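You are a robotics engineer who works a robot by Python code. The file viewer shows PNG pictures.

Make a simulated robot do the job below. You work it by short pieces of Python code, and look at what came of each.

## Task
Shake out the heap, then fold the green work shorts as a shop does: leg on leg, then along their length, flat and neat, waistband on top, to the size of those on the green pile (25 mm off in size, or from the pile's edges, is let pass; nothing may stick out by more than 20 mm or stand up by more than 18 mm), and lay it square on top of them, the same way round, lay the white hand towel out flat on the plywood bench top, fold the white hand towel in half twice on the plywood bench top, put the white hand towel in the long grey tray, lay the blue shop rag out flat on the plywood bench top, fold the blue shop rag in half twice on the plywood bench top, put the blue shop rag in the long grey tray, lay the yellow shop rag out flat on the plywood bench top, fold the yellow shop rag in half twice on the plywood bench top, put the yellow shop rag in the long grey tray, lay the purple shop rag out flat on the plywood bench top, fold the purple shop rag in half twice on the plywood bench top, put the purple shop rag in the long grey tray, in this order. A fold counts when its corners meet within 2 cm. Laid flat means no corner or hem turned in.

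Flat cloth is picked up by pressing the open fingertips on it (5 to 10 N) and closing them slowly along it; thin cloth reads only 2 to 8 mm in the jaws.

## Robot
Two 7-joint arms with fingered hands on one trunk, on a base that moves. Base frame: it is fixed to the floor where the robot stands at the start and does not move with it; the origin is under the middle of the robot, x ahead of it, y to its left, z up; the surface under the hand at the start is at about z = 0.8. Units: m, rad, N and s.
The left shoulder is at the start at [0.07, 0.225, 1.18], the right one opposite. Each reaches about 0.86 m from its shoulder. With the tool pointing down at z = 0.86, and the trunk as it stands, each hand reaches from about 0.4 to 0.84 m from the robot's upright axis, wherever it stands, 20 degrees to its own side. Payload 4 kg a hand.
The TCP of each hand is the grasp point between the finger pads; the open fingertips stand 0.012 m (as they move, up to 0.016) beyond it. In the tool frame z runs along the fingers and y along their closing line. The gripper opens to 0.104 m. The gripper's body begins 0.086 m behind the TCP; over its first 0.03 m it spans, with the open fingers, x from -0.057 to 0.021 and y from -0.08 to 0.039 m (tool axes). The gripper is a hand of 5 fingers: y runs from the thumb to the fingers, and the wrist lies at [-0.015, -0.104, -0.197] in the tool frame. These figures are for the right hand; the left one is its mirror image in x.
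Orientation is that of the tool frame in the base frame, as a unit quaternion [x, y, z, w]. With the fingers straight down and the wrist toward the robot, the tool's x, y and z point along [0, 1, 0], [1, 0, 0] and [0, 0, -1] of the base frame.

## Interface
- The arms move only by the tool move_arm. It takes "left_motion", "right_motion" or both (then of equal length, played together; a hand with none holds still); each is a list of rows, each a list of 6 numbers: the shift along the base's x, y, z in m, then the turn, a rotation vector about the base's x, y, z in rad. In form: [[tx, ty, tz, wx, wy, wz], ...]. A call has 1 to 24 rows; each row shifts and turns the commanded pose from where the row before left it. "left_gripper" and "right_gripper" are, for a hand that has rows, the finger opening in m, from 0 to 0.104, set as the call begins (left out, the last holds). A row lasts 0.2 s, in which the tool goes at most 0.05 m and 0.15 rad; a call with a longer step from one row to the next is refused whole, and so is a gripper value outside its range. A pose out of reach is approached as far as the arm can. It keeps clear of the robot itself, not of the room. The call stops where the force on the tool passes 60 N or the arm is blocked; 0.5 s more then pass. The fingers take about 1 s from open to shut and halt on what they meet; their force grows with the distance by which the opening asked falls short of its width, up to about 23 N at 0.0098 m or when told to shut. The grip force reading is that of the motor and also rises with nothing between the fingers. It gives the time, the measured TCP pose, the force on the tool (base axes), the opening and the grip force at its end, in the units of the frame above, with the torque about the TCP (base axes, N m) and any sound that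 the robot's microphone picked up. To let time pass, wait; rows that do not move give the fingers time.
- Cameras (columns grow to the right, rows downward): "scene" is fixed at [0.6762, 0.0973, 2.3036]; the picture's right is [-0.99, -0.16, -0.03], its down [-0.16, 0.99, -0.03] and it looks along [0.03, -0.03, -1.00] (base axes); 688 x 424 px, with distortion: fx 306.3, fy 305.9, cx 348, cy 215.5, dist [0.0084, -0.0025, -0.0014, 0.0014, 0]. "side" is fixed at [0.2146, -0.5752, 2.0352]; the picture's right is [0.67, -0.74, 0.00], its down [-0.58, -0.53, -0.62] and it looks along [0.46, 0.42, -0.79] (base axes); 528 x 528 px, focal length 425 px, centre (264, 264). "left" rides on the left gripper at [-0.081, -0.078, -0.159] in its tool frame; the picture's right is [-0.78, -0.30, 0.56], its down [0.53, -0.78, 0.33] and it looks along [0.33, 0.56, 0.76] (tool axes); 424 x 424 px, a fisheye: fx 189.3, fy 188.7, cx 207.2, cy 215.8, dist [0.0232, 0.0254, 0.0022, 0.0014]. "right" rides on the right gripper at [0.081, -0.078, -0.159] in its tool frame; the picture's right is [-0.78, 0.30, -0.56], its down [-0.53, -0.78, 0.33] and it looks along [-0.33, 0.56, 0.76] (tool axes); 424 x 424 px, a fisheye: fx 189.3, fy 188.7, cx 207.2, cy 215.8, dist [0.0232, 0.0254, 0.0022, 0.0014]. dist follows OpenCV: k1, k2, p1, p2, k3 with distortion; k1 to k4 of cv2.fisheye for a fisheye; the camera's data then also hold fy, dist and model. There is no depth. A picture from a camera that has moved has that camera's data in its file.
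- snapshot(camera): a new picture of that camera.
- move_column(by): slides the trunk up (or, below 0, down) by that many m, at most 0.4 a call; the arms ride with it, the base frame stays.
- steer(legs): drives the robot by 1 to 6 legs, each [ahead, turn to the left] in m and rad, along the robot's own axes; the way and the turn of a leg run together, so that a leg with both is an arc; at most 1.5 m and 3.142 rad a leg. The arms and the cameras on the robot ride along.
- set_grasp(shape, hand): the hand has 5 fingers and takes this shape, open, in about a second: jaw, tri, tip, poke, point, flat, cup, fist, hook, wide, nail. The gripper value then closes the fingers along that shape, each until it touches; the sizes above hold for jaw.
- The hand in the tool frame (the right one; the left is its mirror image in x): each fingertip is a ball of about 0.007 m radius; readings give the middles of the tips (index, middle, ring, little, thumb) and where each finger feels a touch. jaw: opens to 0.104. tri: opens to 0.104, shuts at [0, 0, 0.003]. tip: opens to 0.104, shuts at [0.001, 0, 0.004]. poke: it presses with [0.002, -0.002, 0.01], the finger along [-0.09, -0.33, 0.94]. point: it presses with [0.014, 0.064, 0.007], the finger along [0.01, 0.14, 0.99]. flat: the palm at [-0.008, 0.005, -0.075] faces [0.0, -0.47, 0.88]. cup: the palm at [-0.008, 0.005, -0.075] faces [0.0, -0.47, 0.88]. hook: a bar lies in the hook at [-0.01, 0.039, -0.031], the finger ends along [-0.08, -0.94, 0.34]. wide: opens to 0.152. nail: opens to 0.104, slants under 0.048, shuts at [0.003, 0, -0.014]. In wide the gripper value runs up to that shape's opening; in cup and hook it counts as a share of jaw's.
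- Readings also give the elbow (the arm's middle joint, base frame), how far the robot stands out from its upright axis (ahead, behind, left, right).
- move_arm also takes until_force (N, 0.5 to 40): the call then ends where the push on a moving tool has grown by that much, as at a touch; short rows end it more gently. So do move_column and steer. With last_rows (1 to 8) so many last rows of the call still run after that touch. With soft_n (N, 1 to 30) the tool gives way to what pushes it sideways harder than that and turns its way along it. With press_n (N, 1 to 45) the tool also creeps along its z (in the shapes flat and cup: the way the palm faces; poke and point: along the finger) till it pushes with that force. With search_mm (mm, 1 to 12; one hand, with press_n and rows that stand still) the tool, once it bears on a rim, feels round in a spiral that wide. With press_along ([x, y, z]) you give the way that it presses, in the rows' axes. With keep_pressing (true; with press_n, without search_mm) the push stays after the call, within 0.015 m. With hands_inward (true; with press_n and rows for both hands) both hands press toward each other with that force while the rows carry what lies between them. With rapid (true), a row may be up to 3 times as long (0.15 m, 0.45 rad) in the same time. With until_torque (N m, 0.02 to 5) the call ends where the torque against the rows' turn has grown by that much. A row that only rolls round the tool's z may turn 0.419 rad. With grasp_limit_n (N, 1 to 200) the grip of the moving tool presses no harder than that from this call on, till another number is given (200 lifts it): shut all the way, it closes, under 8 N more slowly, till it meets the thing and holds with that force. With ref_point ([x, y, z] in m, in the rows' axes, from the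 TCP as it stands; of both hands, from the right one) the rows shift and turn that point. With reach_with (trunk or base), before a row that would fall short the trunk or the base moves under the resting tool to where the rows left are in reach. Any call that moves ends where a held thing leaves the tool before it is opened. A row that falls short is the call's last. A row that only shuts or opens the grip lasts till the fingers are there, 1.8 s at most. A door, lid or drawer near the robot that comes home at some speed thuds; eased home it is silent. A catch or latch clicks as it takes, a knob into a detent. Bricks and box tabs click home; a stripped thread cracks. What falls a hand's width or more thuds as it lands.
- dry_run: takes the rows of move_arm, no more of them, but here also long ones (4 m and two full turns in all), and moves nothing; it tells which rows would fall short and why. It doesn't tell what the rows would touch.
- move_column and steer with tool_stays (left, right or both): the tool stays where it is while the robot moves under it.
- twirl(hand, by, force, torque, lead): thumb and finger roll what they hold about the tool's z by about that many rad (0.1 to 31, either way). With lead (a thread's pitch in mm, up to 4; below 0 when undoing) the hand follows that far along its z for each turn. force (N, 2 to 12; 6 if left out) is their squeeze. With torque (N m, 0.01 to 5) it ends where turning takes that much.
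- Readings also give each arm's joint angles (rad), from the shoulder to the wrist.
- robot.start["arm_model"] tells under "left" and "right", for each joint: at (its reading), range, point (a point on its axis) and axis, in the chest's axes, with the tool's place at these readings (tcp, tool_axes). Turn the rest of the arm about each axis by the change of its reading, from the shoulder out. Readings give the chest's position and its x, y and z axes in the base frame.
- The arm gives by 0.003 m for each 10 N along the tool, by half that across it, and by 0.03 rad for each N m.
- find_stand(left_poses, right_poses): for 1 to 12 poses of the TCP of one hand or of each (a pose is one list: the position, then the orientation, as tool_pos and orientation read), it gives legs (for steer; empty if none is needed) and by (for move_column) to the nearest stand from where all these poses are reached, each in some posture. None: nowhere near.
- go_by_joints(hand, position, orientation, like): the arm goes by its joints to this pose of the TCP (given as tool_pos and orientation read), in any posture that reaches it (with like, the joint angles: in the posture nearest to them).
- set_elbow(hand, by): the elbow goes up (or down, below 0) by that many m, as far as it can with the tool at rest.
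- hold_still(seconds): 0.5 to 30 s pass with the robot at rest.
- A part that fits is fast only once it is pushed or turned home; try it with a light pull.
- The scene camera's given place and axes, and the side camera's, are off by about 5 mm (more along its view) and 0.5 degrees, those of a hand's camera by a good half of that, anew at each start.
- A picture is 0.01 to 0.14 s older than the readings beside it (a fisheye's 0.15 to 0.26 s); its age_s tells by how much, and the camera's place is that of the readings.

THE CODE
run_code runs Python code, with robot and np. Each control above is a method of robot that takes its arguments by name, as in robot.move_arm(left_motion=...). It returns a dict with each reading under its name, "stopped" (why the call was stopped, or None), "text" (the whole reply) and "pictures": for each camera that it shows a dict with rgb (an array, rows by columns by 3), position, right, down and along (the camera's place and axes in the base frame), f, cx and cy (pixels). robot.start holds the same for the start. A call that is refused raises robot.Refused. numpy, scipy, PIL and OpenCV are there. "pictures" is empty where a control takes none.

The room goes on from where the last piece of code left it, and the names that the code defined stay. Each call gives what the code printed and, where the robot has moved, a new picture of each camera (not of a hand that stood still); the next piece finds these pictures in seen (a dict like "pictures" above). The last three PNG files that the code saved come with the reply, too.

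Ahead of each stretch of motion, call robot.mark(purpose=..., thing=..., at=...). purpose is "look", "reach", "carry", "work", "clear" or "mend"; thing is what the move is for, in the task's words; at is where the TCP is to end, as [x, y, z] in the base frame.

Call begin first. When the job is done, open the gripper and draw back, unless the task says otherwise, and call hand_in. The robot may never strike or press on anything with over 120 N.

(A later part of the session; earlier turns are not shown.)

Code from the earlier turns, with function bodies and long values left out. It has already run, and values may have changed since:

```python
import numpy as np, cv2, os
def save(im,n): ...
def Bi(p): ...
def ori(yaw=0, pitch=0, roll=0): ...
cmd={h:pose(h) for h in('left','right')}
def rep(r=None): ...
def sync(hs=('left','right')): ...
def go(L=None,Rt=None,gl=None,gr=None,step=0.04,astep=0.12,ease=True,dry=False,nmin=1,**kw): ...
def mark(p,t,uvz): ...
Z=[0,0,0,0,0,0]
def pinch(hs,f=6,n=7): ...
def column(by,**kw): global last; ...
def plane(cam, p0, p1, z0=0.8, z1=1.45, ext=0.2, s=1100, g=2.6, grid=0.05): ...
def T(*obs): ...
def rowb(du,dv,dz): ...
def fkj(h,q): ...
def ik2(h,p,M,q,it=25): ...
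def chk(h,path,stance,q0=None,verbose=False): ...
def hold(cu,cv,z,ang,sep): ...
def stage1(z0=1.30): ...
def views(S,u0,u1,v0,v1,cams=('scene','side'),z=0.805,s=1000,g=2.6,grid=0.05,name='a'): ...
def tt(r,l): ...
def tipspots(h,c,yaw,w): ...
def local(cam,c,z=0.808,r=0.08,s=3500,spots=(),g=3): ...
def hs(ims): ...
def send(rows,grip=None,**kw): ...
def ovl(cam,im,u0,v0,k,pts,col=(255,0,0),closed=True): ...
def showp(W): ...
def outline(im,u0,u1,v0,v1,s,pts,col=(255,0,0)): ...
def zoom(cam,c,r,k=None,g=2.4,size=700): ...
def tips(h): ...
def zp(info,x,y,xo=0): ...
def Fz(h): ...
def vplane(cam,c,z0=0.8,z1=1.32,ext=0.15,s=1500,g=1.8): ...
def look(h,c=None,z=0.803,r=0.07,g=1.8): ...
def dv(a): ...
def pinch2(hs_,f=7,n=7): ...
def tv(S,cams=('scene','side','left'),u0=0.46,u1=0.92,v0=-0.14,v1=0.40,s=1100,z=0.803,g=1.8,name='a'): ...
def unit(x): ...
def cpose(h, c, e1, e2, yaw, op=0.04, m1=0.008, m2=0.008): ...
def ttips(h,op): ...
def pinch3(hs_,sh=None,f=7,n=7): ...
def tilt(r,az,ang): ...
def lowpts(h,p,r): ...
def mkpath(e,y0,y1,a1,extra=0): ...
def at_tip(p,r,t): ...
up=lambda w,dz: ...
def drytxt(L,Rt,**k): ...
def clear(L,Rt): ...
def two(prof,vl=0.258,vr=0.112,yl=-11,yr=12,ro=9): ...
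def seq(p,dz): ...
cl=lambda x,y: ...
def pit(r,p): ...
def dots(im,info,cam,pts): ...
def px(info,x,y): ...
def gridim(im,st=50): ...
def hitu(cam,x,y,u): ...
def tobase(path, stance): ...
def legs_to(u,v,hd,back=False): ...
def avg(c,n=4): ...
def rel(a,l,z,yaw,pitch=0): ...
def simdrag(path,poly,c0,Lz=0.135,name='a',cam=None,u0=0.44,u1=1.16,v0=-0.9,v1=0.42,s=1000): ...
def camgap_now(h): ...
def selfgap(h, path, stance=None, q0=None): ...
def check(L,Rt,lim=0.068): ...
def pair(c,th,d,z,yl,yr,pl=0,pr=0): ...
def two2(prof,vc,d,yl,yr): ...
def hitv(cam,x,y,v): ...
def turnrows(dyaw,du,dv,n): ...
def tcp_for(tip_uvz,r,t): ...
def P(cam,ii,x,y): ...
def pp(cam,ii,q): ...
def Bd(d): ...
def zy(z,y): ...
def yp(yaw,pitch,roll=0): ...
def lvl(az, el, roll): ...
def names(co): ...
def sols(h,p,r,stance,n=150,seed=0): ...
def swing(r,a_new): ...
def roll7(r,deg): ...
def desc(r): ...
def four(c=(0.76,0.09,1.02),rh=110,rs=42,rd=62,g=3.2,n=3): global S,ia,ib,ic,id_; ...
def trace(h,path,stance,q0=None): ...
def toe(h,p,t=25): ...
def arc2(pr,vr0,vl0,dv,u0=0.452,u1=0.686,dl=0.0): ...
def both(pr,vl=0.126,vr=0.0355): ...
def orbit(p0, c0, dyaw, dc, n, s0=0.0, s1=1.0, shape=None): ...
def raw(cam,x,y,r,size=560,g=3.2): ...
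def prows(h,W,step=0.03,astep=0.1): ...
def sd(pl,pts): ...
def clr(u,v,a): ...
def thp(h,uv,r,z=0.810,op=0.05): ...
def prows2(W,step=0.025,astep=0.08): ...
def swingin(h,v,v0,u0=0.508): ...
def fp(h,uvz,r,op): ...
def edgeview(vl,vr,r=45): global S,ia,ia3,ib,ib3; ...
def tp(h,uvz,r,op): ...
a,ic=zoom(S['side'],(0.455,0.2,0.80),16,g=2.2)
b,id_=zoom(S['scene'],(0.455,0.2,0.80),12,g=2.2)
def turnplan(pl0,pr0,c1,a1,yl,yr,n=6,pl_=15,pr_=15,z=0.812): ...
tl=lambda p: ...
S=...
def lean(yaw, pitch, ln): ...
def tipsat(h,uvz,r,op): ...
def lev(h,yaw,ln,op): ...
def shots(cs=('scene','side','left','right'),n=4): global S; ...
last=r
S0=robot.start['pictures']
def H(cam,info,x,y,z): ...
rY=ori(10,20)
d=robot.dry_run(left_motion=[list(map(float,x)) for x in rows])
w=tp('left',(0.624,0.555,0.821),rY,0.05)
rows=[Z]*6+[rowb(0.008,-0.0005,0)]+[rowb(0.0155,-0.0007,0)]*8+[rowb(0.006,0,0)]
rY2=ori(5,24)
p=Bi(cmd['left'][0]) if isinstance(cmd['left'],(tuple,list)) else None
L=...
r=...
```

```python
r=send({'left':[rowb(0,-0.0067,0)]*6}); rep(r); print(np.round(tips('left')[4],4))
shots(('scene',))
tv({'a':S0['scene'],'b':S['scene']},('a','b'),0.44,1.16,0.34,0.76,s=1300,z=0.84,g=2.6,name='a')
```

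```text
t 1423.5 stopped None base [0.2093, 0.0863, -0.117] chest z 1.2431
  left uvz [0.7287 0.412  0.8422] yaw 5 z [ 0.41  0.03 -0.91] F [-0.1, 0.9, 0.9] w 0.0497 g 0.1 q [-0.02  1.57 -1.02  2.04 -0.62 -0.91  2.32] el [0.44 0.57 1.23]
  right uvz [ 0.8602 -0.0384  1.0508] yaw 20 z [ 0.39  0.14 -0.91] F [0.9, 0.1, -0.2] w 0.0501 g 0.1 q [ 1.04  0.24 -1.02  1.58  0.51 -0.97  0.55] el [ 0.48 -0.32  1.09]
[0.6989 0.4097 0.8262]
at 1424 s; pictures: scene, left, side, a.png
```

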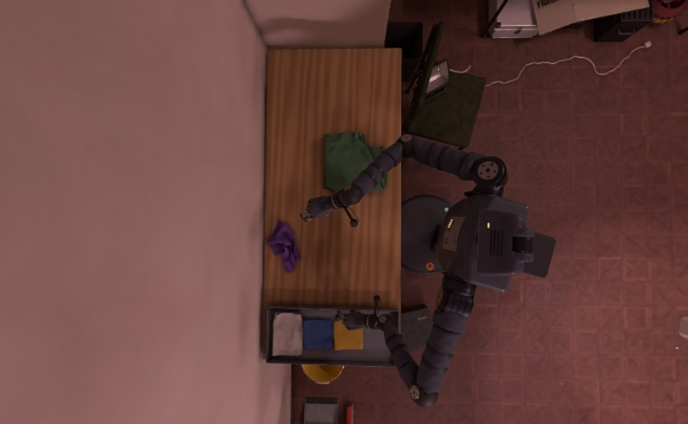

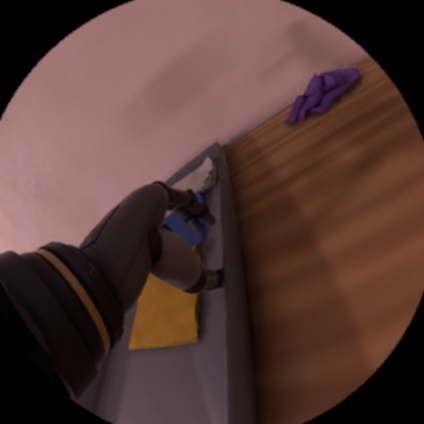

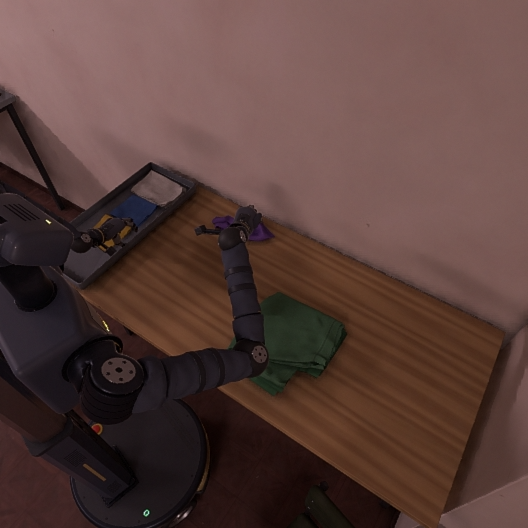

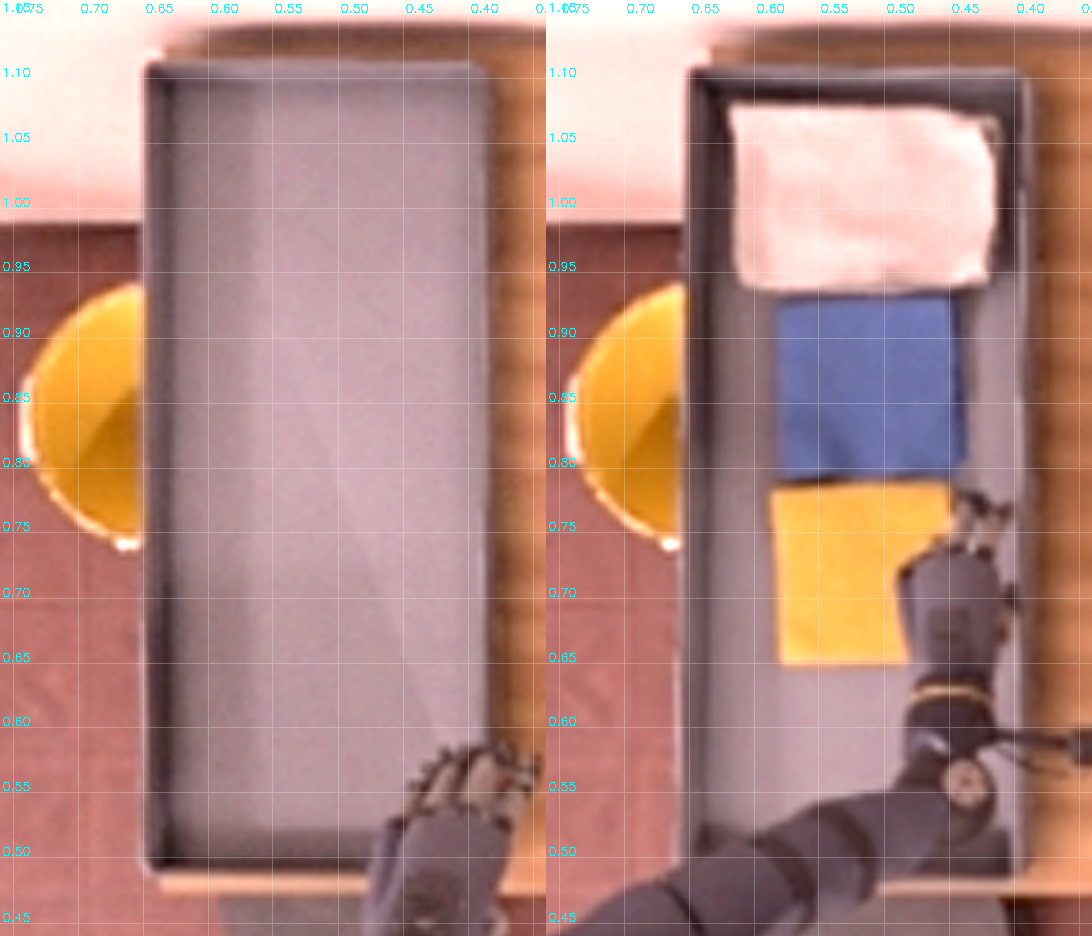

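```python
mark('reach','purple shop rag',(0.96,0.2,0.92))
L=[((0.729,0.418,0.87),rY2),((0.76,0.39,0.91),ori(0,24)),((0.88,0.29,0.94),ori(-10,18)),((0.96,0.23,0.92),ori(-15,15))]
if check(L,None):
    r=go(L,None,step=0.04); rep(r)
    shots()
    im,ia=zoom(S['left'],(1.04,0.10,0.815),85,g=2.8,size=900); im2,ib=zoom(S['right'],(1.04,0.10,0.815),48,g=2.8,size=900)
    save(hs([im,im2]),'a')
    tv(S,('scene','left'),0.9,1.16,-0.08,0.28,s=2200,z=0.81,g=2.8,name='b')
```

```text
every row is in reach | left cam/forearm [0.107, 0.107, 0.107, 0.107] | hands 0.182
t 1426.1 stopped None base [0.2093, 0.0863, -0.117] chest z 1.2431
  left uvz [0.9605 0.2302 0.9185] yaw -15 z [ 0.25 -0.07 -0.97] F [-0.2, 0.4, -0.2] w 0.0505 g 0.1 q [ 0.74  0.92 -0.81  1.49  0.65 -0.75  0.59] el [0.56 0.46 1.09]
  right uvz [ 0.86   -0.0384  1.051 ] yaw 20 z [ 0.39  0.14 -0.91] F [0.4, 0.4, -0.4] w 0.0501 g 0.0 q [ 1.04  0.24 -1.02  1.58  0.51 -0.97  0.55] el [ 0.48 -0.32  1.09]
at 1426 s; pictures: scene, left, side, a.png, b.png
```

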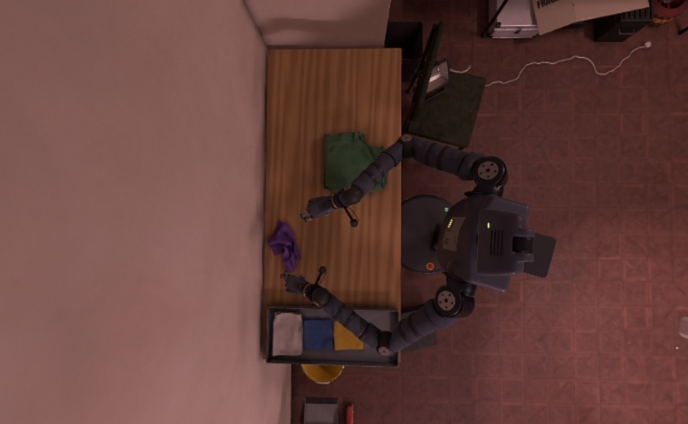

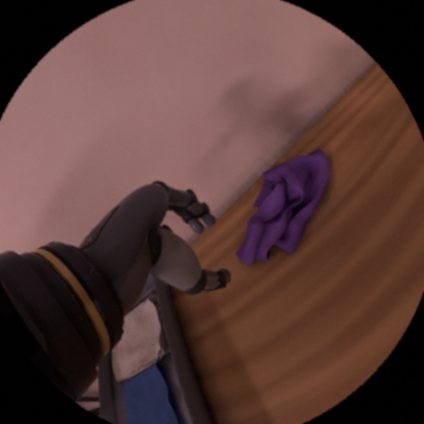

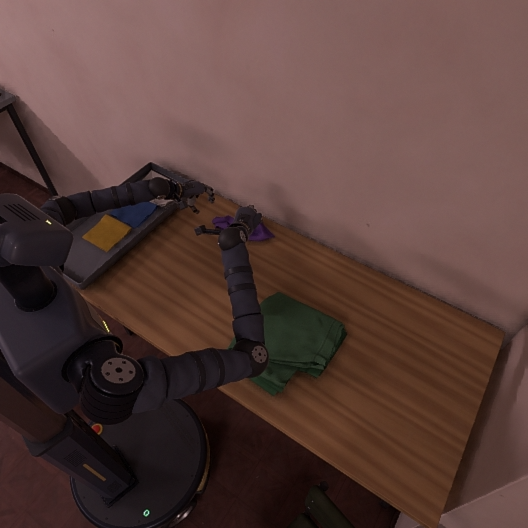

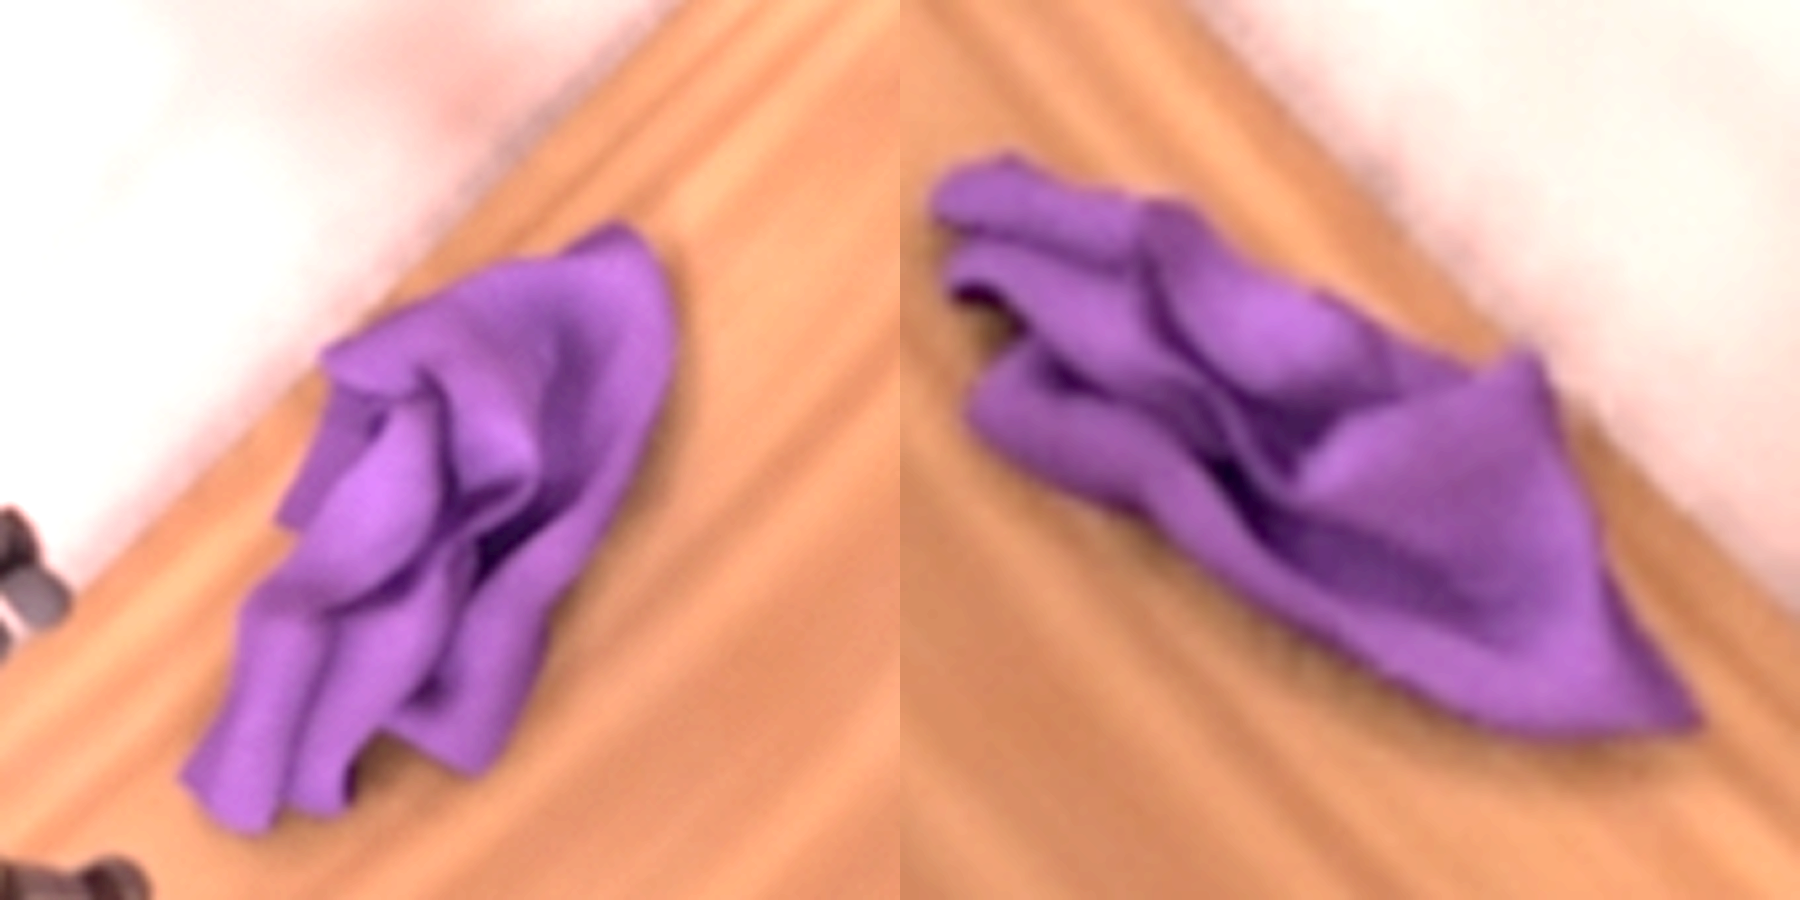

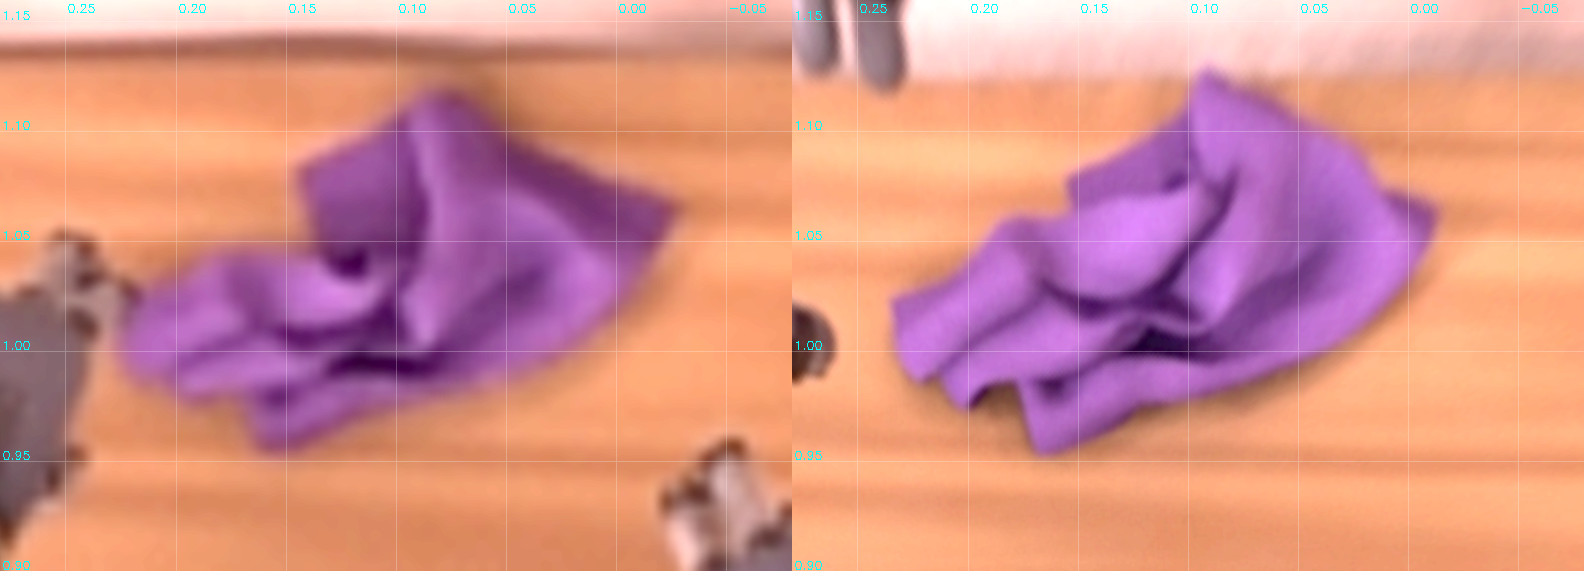

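```python
rP=ori(-12,25); op=0.012
L=[((1.0,0.15,0.915),ori(-14,20)),tp('left',(1.05,0.03,0.885),rP,op),tp('left',(1.058,0.003,0.86),rP,op)]
Rt=[((0.78,-0.11,1.05),ori(18,20)),((0.70,-0.17,1.04),ori(16,16)),((0.66,-0.20,1.03),ori(15,15))]
ok=check(L,Rt)
drag=[tp('left',(1.058,0.003,0.81),rP,op),tp('left',(1.052,-0.03,0.81),ori(-16,25),op),tp('left',(1.0,-0.062,0.81),ori(-30,25),op),tp('left',(0.93,-0.068,0.81),ori(-45,25),op)]
go(L+drag,Rt+[Rt[-1]]*4,dry=True)
print(check(L+drag,Rt+[Rt[-1]]*4))
```

```text
every row is in reach | left cam/forearm [0.107, 0.107, 0.107] | right cam/forearm [0.107, 0.107, 0.107] | hands 0.178
dry 15 left hand would fall short: row 9, 10 (row 9: the arm is stretched; short by 0.023 m and 0.0 rad; another posture of the arm reaches the last pose; with reach_with the robot looks for a place from which the rows are in reach)
left fingertips at the last pose, as now bent (base frame): [[0.957, 0.041, 0.828], [0.968, 0.056, 0.828], [0.928, 0.105, 0.866], [0.932, 0.116, 0.871], [0.914, 0.084, 0.801]]
right fingertips at the last pose, as now bent (base frame): [[0.707, -0.079, 1.035], [0.714, -0.096, 1.036], [0.672, -0.132, 1.083], [0.674, -0.143, 1.089], [0.653, -0.113, 1.02]]
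left hand would fall short: row 9, 10 (row 9: the arm is stretched; short by 0.023 m and 0.0 rad; another posture of the arm reaches the last pose; with reach_with the robot looks for a place from which the rows are in reach) | left cam/forearm [0.107, 0.107, 0.107, 0.107, 0.117, 0.107, 0.107] | right cam/forearm [0.107, 0.107, 0.107, 0.107, 0.107, 0.107, 0.107] | hands 0.178
False
at 1426 s; pictures: scene, side
```

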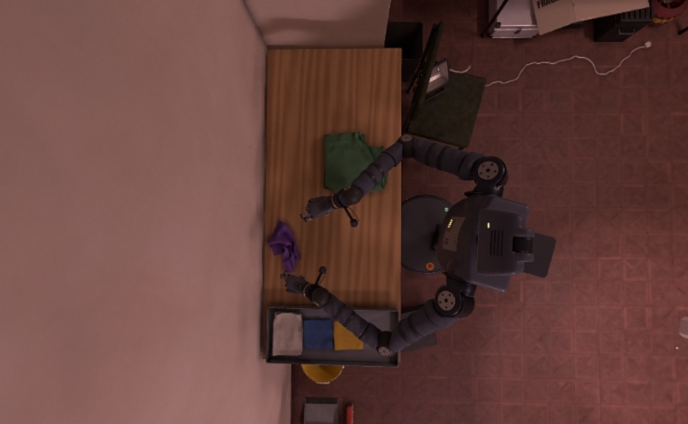

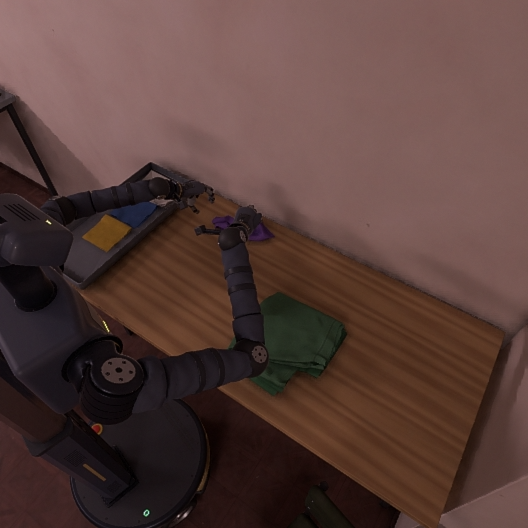

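```python
q0=np.array(last['left_joint angles'])
for p in (25,32):
  drag=[tp('left',(1.058,0.003,0.86),ori(-18,p),op),tp('left',(1.058,0.003,0.81),ori(-18,p),op),tp('left',(1.052,-0.028,0.81),ori(-21,p),op),tp('left',(1.0,-0.062,0.81),ori(-33,p),op),tp('left',(0.93,-0.068,0.81),ori(-45,p),op)]
  for cz in (1.243,1.19,1.16):
    print(p,cz,chk('left',drag,(0.22,0.054,-15.3,cz),q0=q0,verbose=(cz==1.16 and p==32)))
```

```text
25 1.243 e0.000/0.000 x0.63 m0.41 | e0.078/0.078 x0.64 m0.14 | e0.021/0.021 x0.64 m0.04 | e0.000/0.004 x0.63 m0.41 | e0.000/0.000 x0.59 m0.63
25 1.19 e0.000/0.000 x0.62 m0.62 | e0.000/0.000 x0.63 m0.43 | e0.000/0.000 x0.64 m0.31 | e0.000/0.000 x0.61 m0.61 | e0.000/0.000 x0.56 m0.79
25 1.16 e0.000/0.000 x0.61 m0.65 | e0.000/0.000 x0.62 m0.58 | e0.000/0.000 x0.63 m0.52 | e0.000/0.000 x0.60 m0.64 | e0.000/0.000 x0.55 m0.81
32 1.243 e0.000/0.000 x0.63 m0.51 | e0.008/0.008 x0.64 m0.09 | e0.013/0.013 x0.64 m0.09 | e0.012/0.012 x0.64 m0.04 | e0.047/0.047 x0.64 m0.04
32 1.19 e0.000/0.000 x0.61 m0.63 | e0.000/0.000 x0.63 m0.53 | e0.000/0.000 x0.63 m0.45 | e0.000/0.000 x0.60 m0.64 | e0.000/0.000 x0.56 m0.83
    left [1.07 0.   0.87] e0.000/0.000 x0.60 m0.66 [ 0.98  0.26 -0.81  0.87  0.09 -0.5   0.75] el [0.63 0.25 0.99] wr [0.89 0.07 0.98]
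    left [1.07 0.   0.82] e0.000/0.000 x0.61 m0.60 [ 0.95  0.2  -0.78  0.71 -0.04 -0.36  0.82] el [0.62 0.23 0.98] wr [0.89 0.07 0.93]
    left [ 1.06 -0.03  0.82] e0.000/0.000 x0.62 m0.55 [ 0.98  0.15 -0.82  0.65 -0.01 -0.32  0.8 ] el [0.63 0.21 0.99] wr [0.89 0.05 0.93]
    left [ 1.01 -0.07  0.82] e0.000/0.000 x0.59 m0.67 [ 0.94  0.27 -1.    0.91  0.27 -0.32  0.66] el [0.62 0.25 0.98] wr [0.85 0.05 0.93]
    left [ 0.94 -0.07  0.82] e0.000/0.000 x0.55 m0.85 [ 0.91  0.45 -1.16  1.22  0.45 -0.29  0.59] el [0.62 0.31 0.98] wr [0.81 0.07 0.93]
32 1.16 e0.000/0.000 x0.60 m0.66 | e0.000/0.000 x0.61 m0.60 | e0.000/0.000 x0.62 m0.55 | e0.000/0.000 x0.59 m0.67 | e0.000/0.000 x0.55 m0.85
at 1426 s; pictures: none, as the robot has not moved
```

```python
rP=ori(-18,30)
L=[((1.0,0.16,0.93),ori(-16,22)),tp('left',(1.05,0.03,0.93),rP,op),tp('left',(1.058,0.003,0.928),rP,op)]
Rt=[((0.78,-0.11,1.05),ori(18,20)),((0.70,-0.17,1.05),ori(16,16)),((0.66,-0.20,1.05),ori(15,15))]
if check(L,Rt):
    mark('reach','purple shop rag',(1.066,0.0,0.86))
    r=go(L,Rt,gl=op,step=0.04); rep(r)
    el=[Bi(np.array(last[h+'_elbow']))[2] for h in ('left','right')]; print(el)
    if min(el)>1.03:
        r=column(-0.078); sync(); rep(r); print(np.round(tips('left')[[0,1,4]],4))
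    four((1.05,0.03,0.815),rh=100,rs=36,rd=45,g=2.8)
```

```text
every row is in reach | left cam/forearm [0.107, 0.107, 0.107] | right cam/forearm [0.107, 0.107, 0.107] | hands 0.183
t 1428.4 stopped None base [0.2093, 0.0863, -0.117] chest z 1.2428
  left uvz [1.0681e+00 5.0000e-04 9.3720e-01] yaw -18 z [ 0.48 -0.16 -0.87] F [0.4, 0.7, 0.8] w 0.0109 g 0.0 q [ 1.    0.24 -0.82  0.8   0.14 -0.48  0.71] el [0.63 0.24 1.08]
  right uvz [ 0.6601 -0.2005  1.0509] yaw 15 z [ 0.25  0.07 -0.97] F [-0.3, -0.3, -0.7] w 0.0498 g 0.0 q [ 0.83  0.93 -0.82  2.3   0.79 -1.18  0.64] el [ 0.32 -0.47  1.11]
[np.float64(1.0804000000000002), np.float64(1.1125000000000003)]
t 1429.9 stopped None base [0.2093, 0.0863, -0.117] chest z 1.164
  left uvz [1.0665 0.002  0.8603] yaw -18 z [ 0.48 -0.16 -0.87] F [0.7, -0.3, 0.3] w 0.0109 g 0.0 q [ 1.    0.25 -0.83  0.81  0.14 -0.48  0.72] el [0.64 0.24 1.  ]
  right uvz [ 0.6571 -0.2012  0.9738] yaw 15 z [ 0.25  0.07 -0.97] F [0.4, 0.3, 0.0] w 0.0498 g 0.0 q [ 0.84  0.93 -0.83  2.3   0.8  -1.18  0.65] el [ 0.32 -0.47  1.04]
[[ 1.0767 -0.0106  0.8625]
 [ 1.0818  0.0066  0.8634]
 [ 1.0562  0.0057  0.8502]]
at 1430 s; pictures: scene, right, left, side, a.png, b.png
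```

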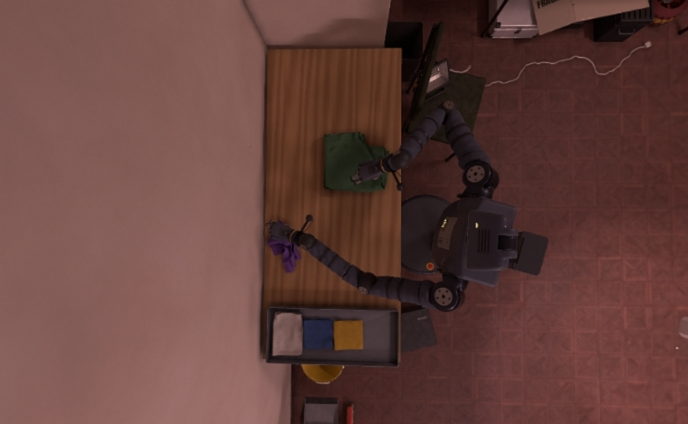

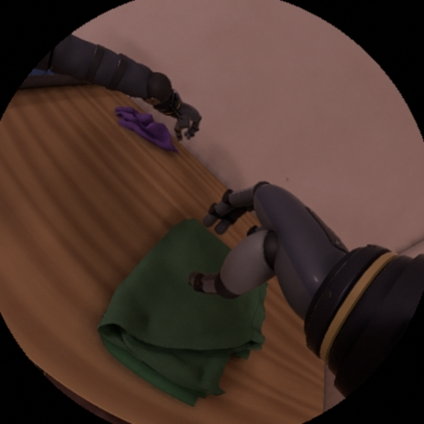

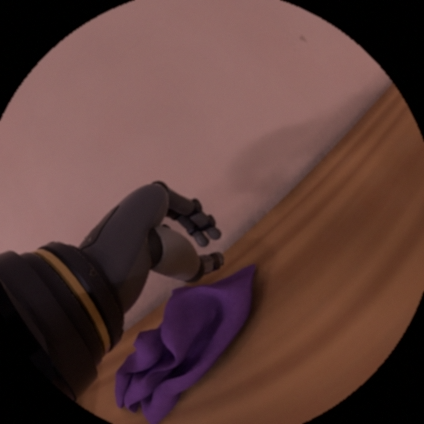

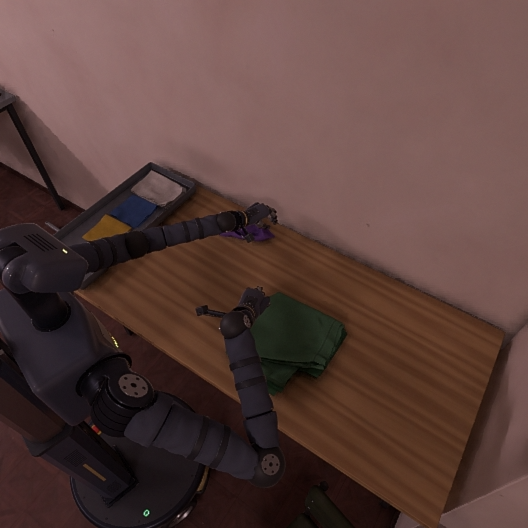

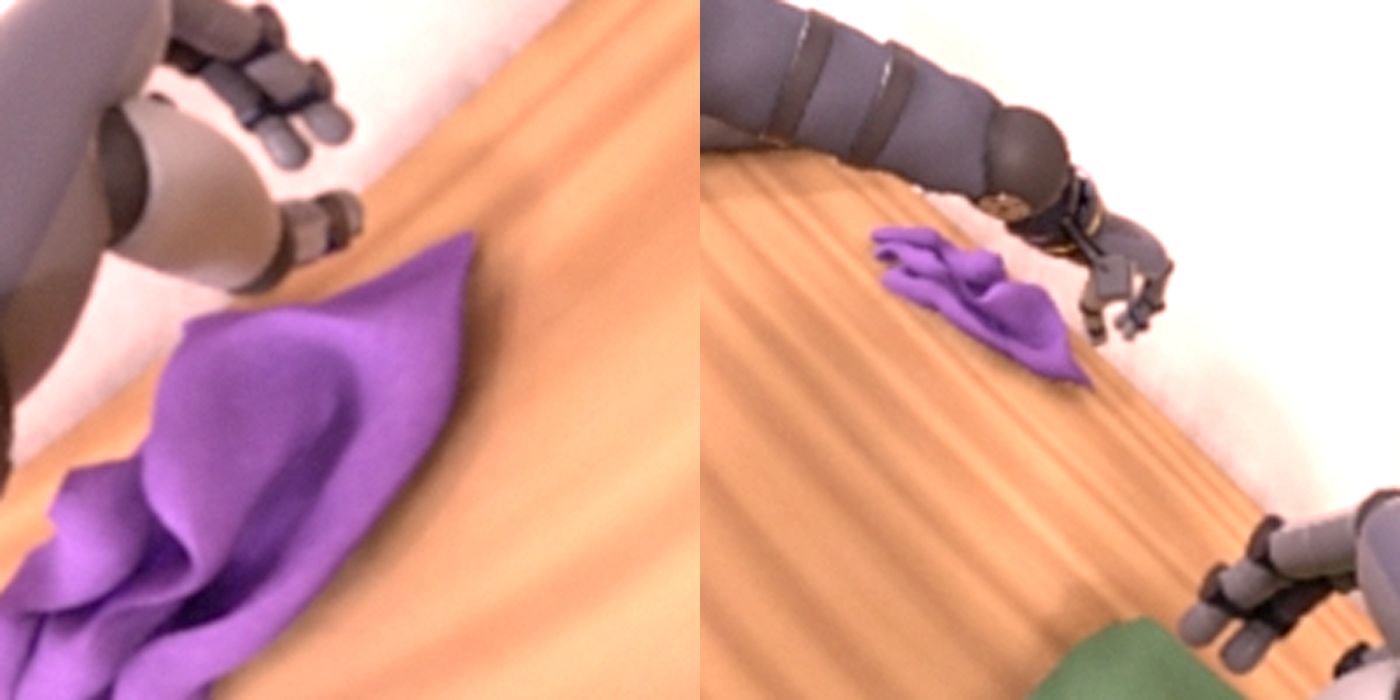

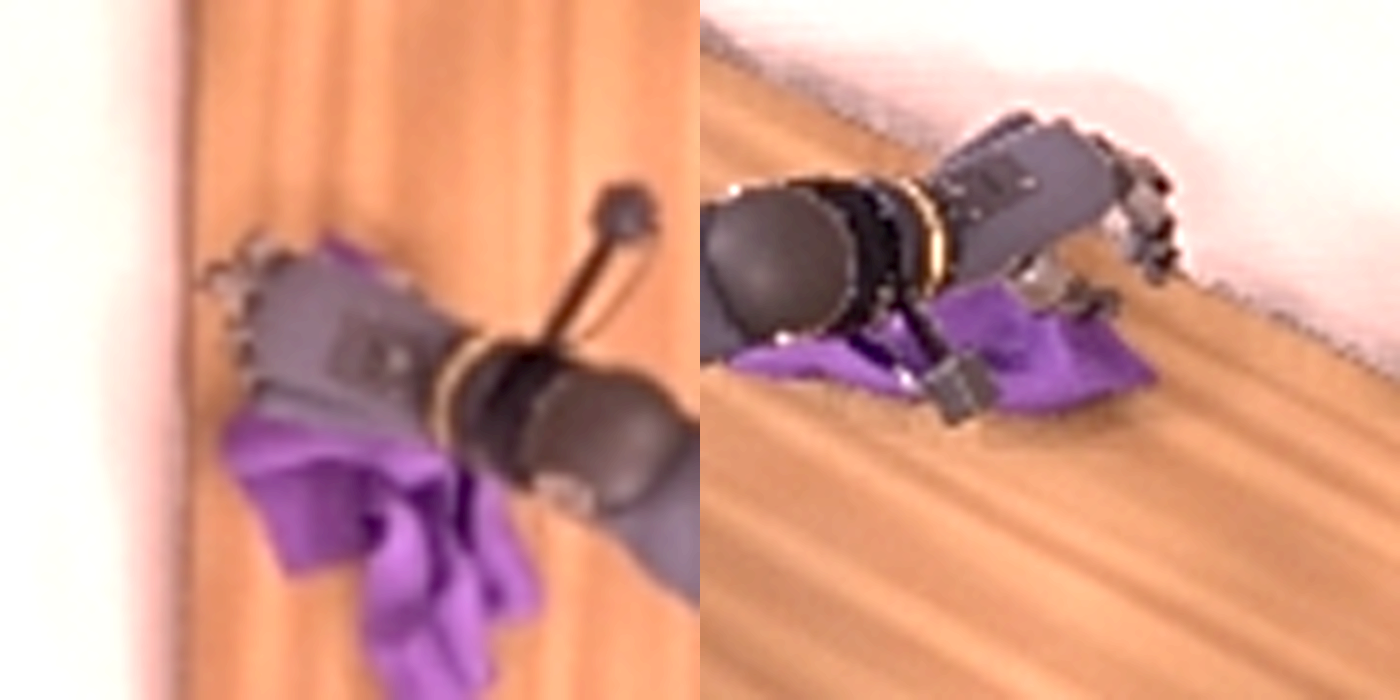

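```python
print('A',T(P(S['left'],ia,472,232),P(S['right'],ib,392,386),P(S['scene'],ic,328,230),P(S['side'],id_,458,378)))
print('A',T(P(S['left'],ia,472,232),P(S['scene'],ic,328,230)))
for z in (0.803,0.815,0.825):
    print(z,[H('left',ia,x,y,z).tolist() for x,y in [(472,232),(440,285),(462,350),(380,335),(400,490)]])
```

```text
A (array([ 1.0631, -0.0235,  0.8118]), array([0.0018, 0.0053, 0.007 , 0.0024]))
A (array([ 1.0651, -0.0265,  0.8082]), array([0.004, 0.004]))
0.803 [[1.0703, -0.0222, 0.803], [1.0606, -0.0031, 0.803], [1.0327, 0.002, 0.803], [1.0599, 0.0231, 0.803], [1.0049, 0.0375, 0.803]]
0.815 [[1.0574, -0.0228, 0.815], [1.0484, -0.0051, 0.815], [1.0226, -0.0004, 0.815], [1.0478, 0.019, 0.815], [0.997, 0.0323, 0.815]]
0.825 [[1.0465, -0.0232, 0.825], [1.0382, -0.0068, 0.825], [1.0142, -0.0024, 0.825], [1.0376, 0.0156, 0.825], [0.9903, 0.028, 0.825]]
at 1430 s; pictures: none, as the robot has not moved
```

```python
r=go([tp('left',(1.054,0.002,0.813),rP,op)],None,step=0.02)
mark('work','purple shop rag',(0.94,-0.075,0.82))
W=[tp('left',(1.05,-0.028,0.81),ori(-21,30),op),tp('left',(1.0,-0.06,0.81),ori(-33,30),op),tp('left',(0.93,-0.066,0.81),ori(-45,30),op)]
rows=prows('left',[((w[0][0],w[0][1]),w[1]) for w in W],step=0.02,astep=0.06)
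print(len(rows))
r=send({'left':[Z]*6+list(rows)},press_n=2.5,press_along=[0,0,-1]); rep(r); print(np.round(tips('left')[[0,1,4]],4))
four((0.98,0.06,0.815),rh=130,rs=45,rd=55,g=2.8)
```

```text
10
t 1434.4 stopped None base [0.2093, 0.0863, -0.117] chest z 1.1632
  left uvz [ 0.9354 -0.074   0.8188] yaw -45 z [ 0.35 -0.35 -0.87] F [0.4, -1.7, 3.5] w 0.0144 g 0.1 q [ 0.91  0.44 -1.13  1.2   0.54 -0.32  0.47] el [0.61 0.31 0.98]
  right uvz [ 0.6591 -0.2016  0.9725] yaw 15 z [ 0.25  0.07 -0.97] F [-0.3, -0.2, -0.6] w 0.0498 g 0.0 q [ 0.84  0.93 -0.83  2.3   0.8  -1.18  0.65] el [ 0.32 -0.47  1.03]
[[ 0.9388 -0.0899  0.821 ]
 [ 0.9512 -0.0768  0.8219]
 [ 0.928  -0.0656  0.8096]]
at 1434 s; pictures: scene, left, side, a.png, b.png
```

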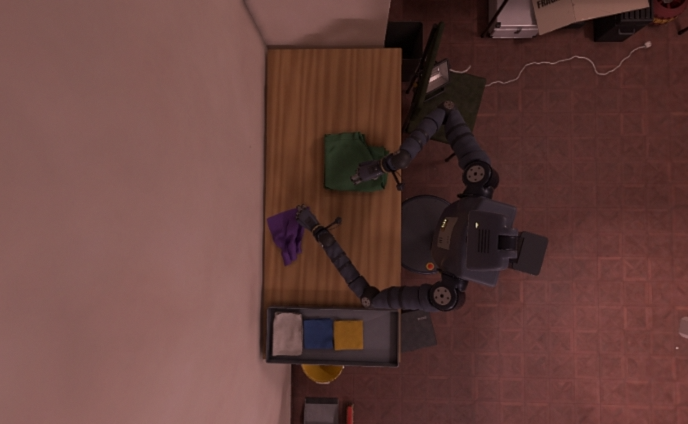

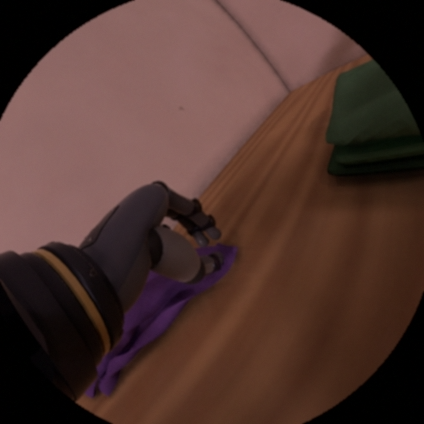

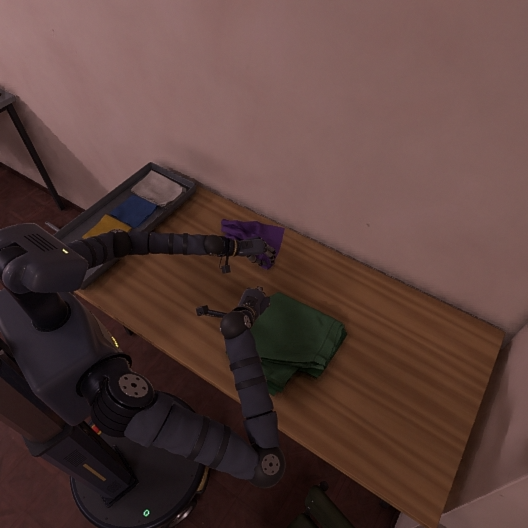

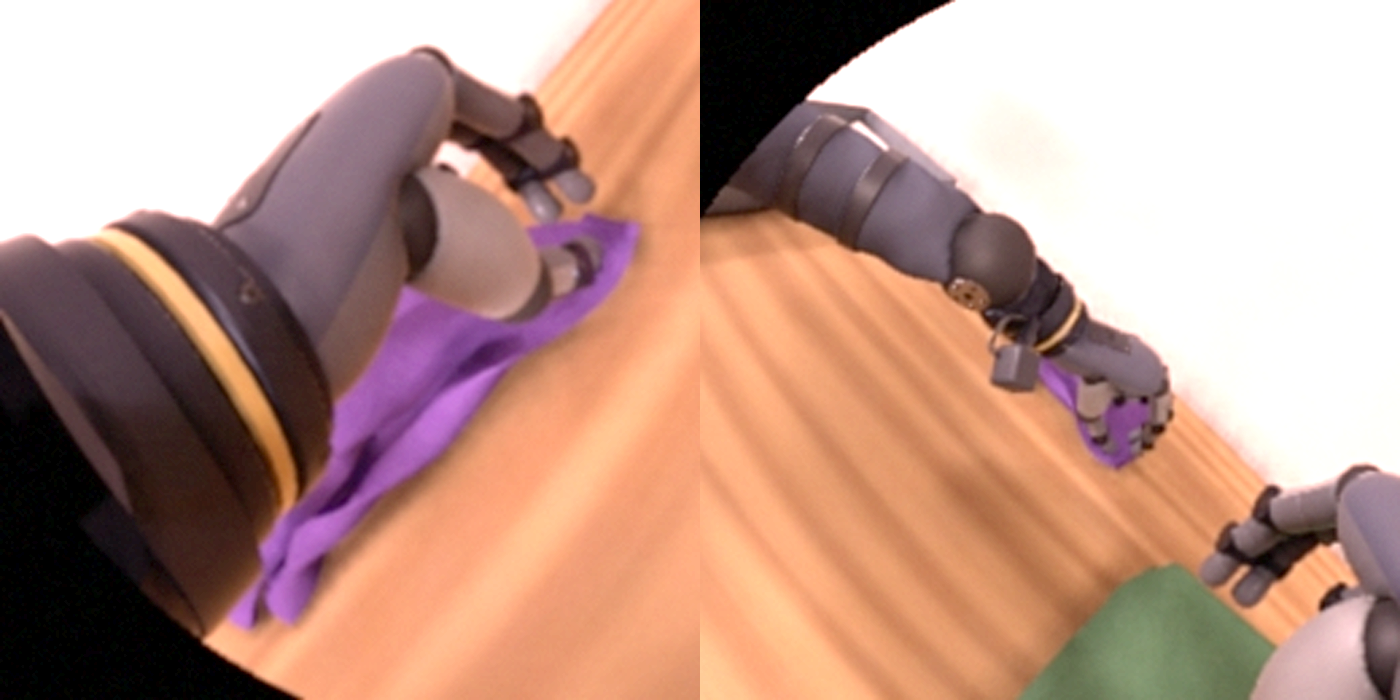

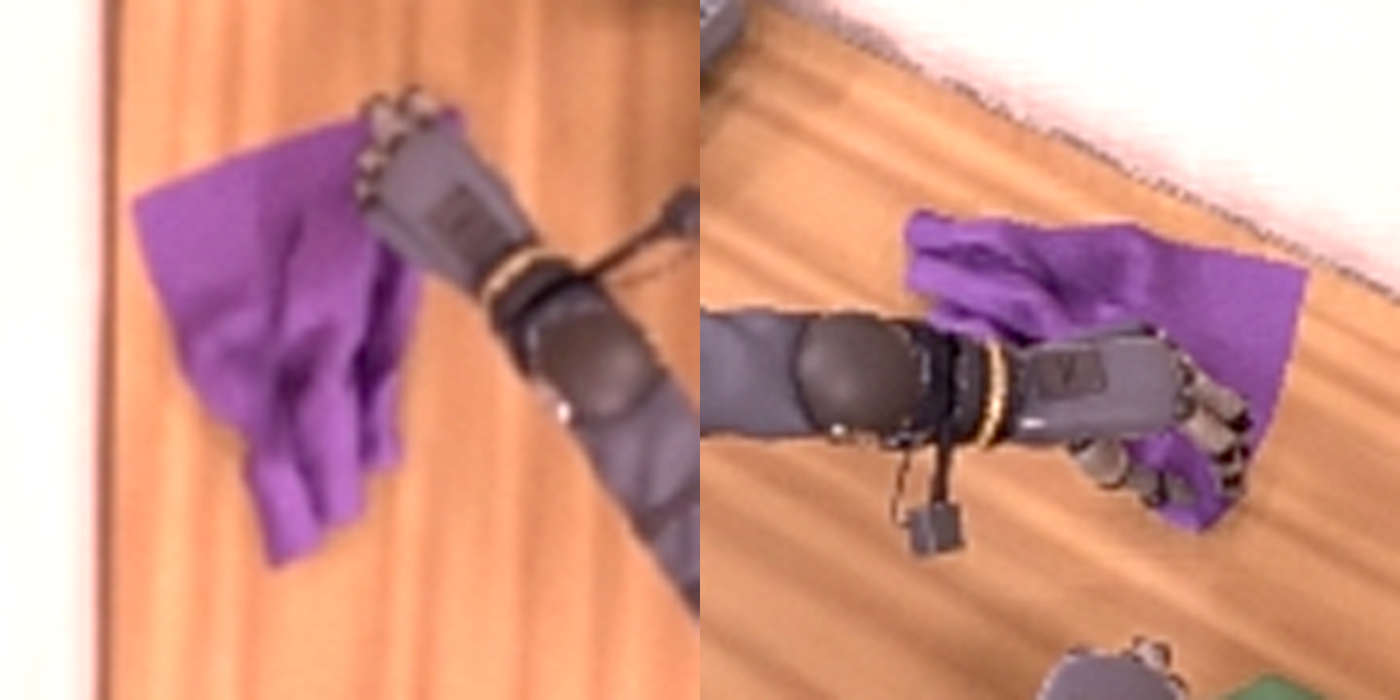

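```python
shots()
tv(S,('scene','side'),0.84,1.16,-0.14,0.26,s=2000,z=0.806,g=2.8,name='a')
im,ia=zoom(S['left'],(0.93,-0.02,0.81),75,g=3.0,size=900); im2,ib=zoom(S['left'],(0.96,0.11,0.81),55,g=3.0,size=900)
save(hs([im,im2]),'b')
```

```text
at 1434 s; pictures: a.png, b.png
```

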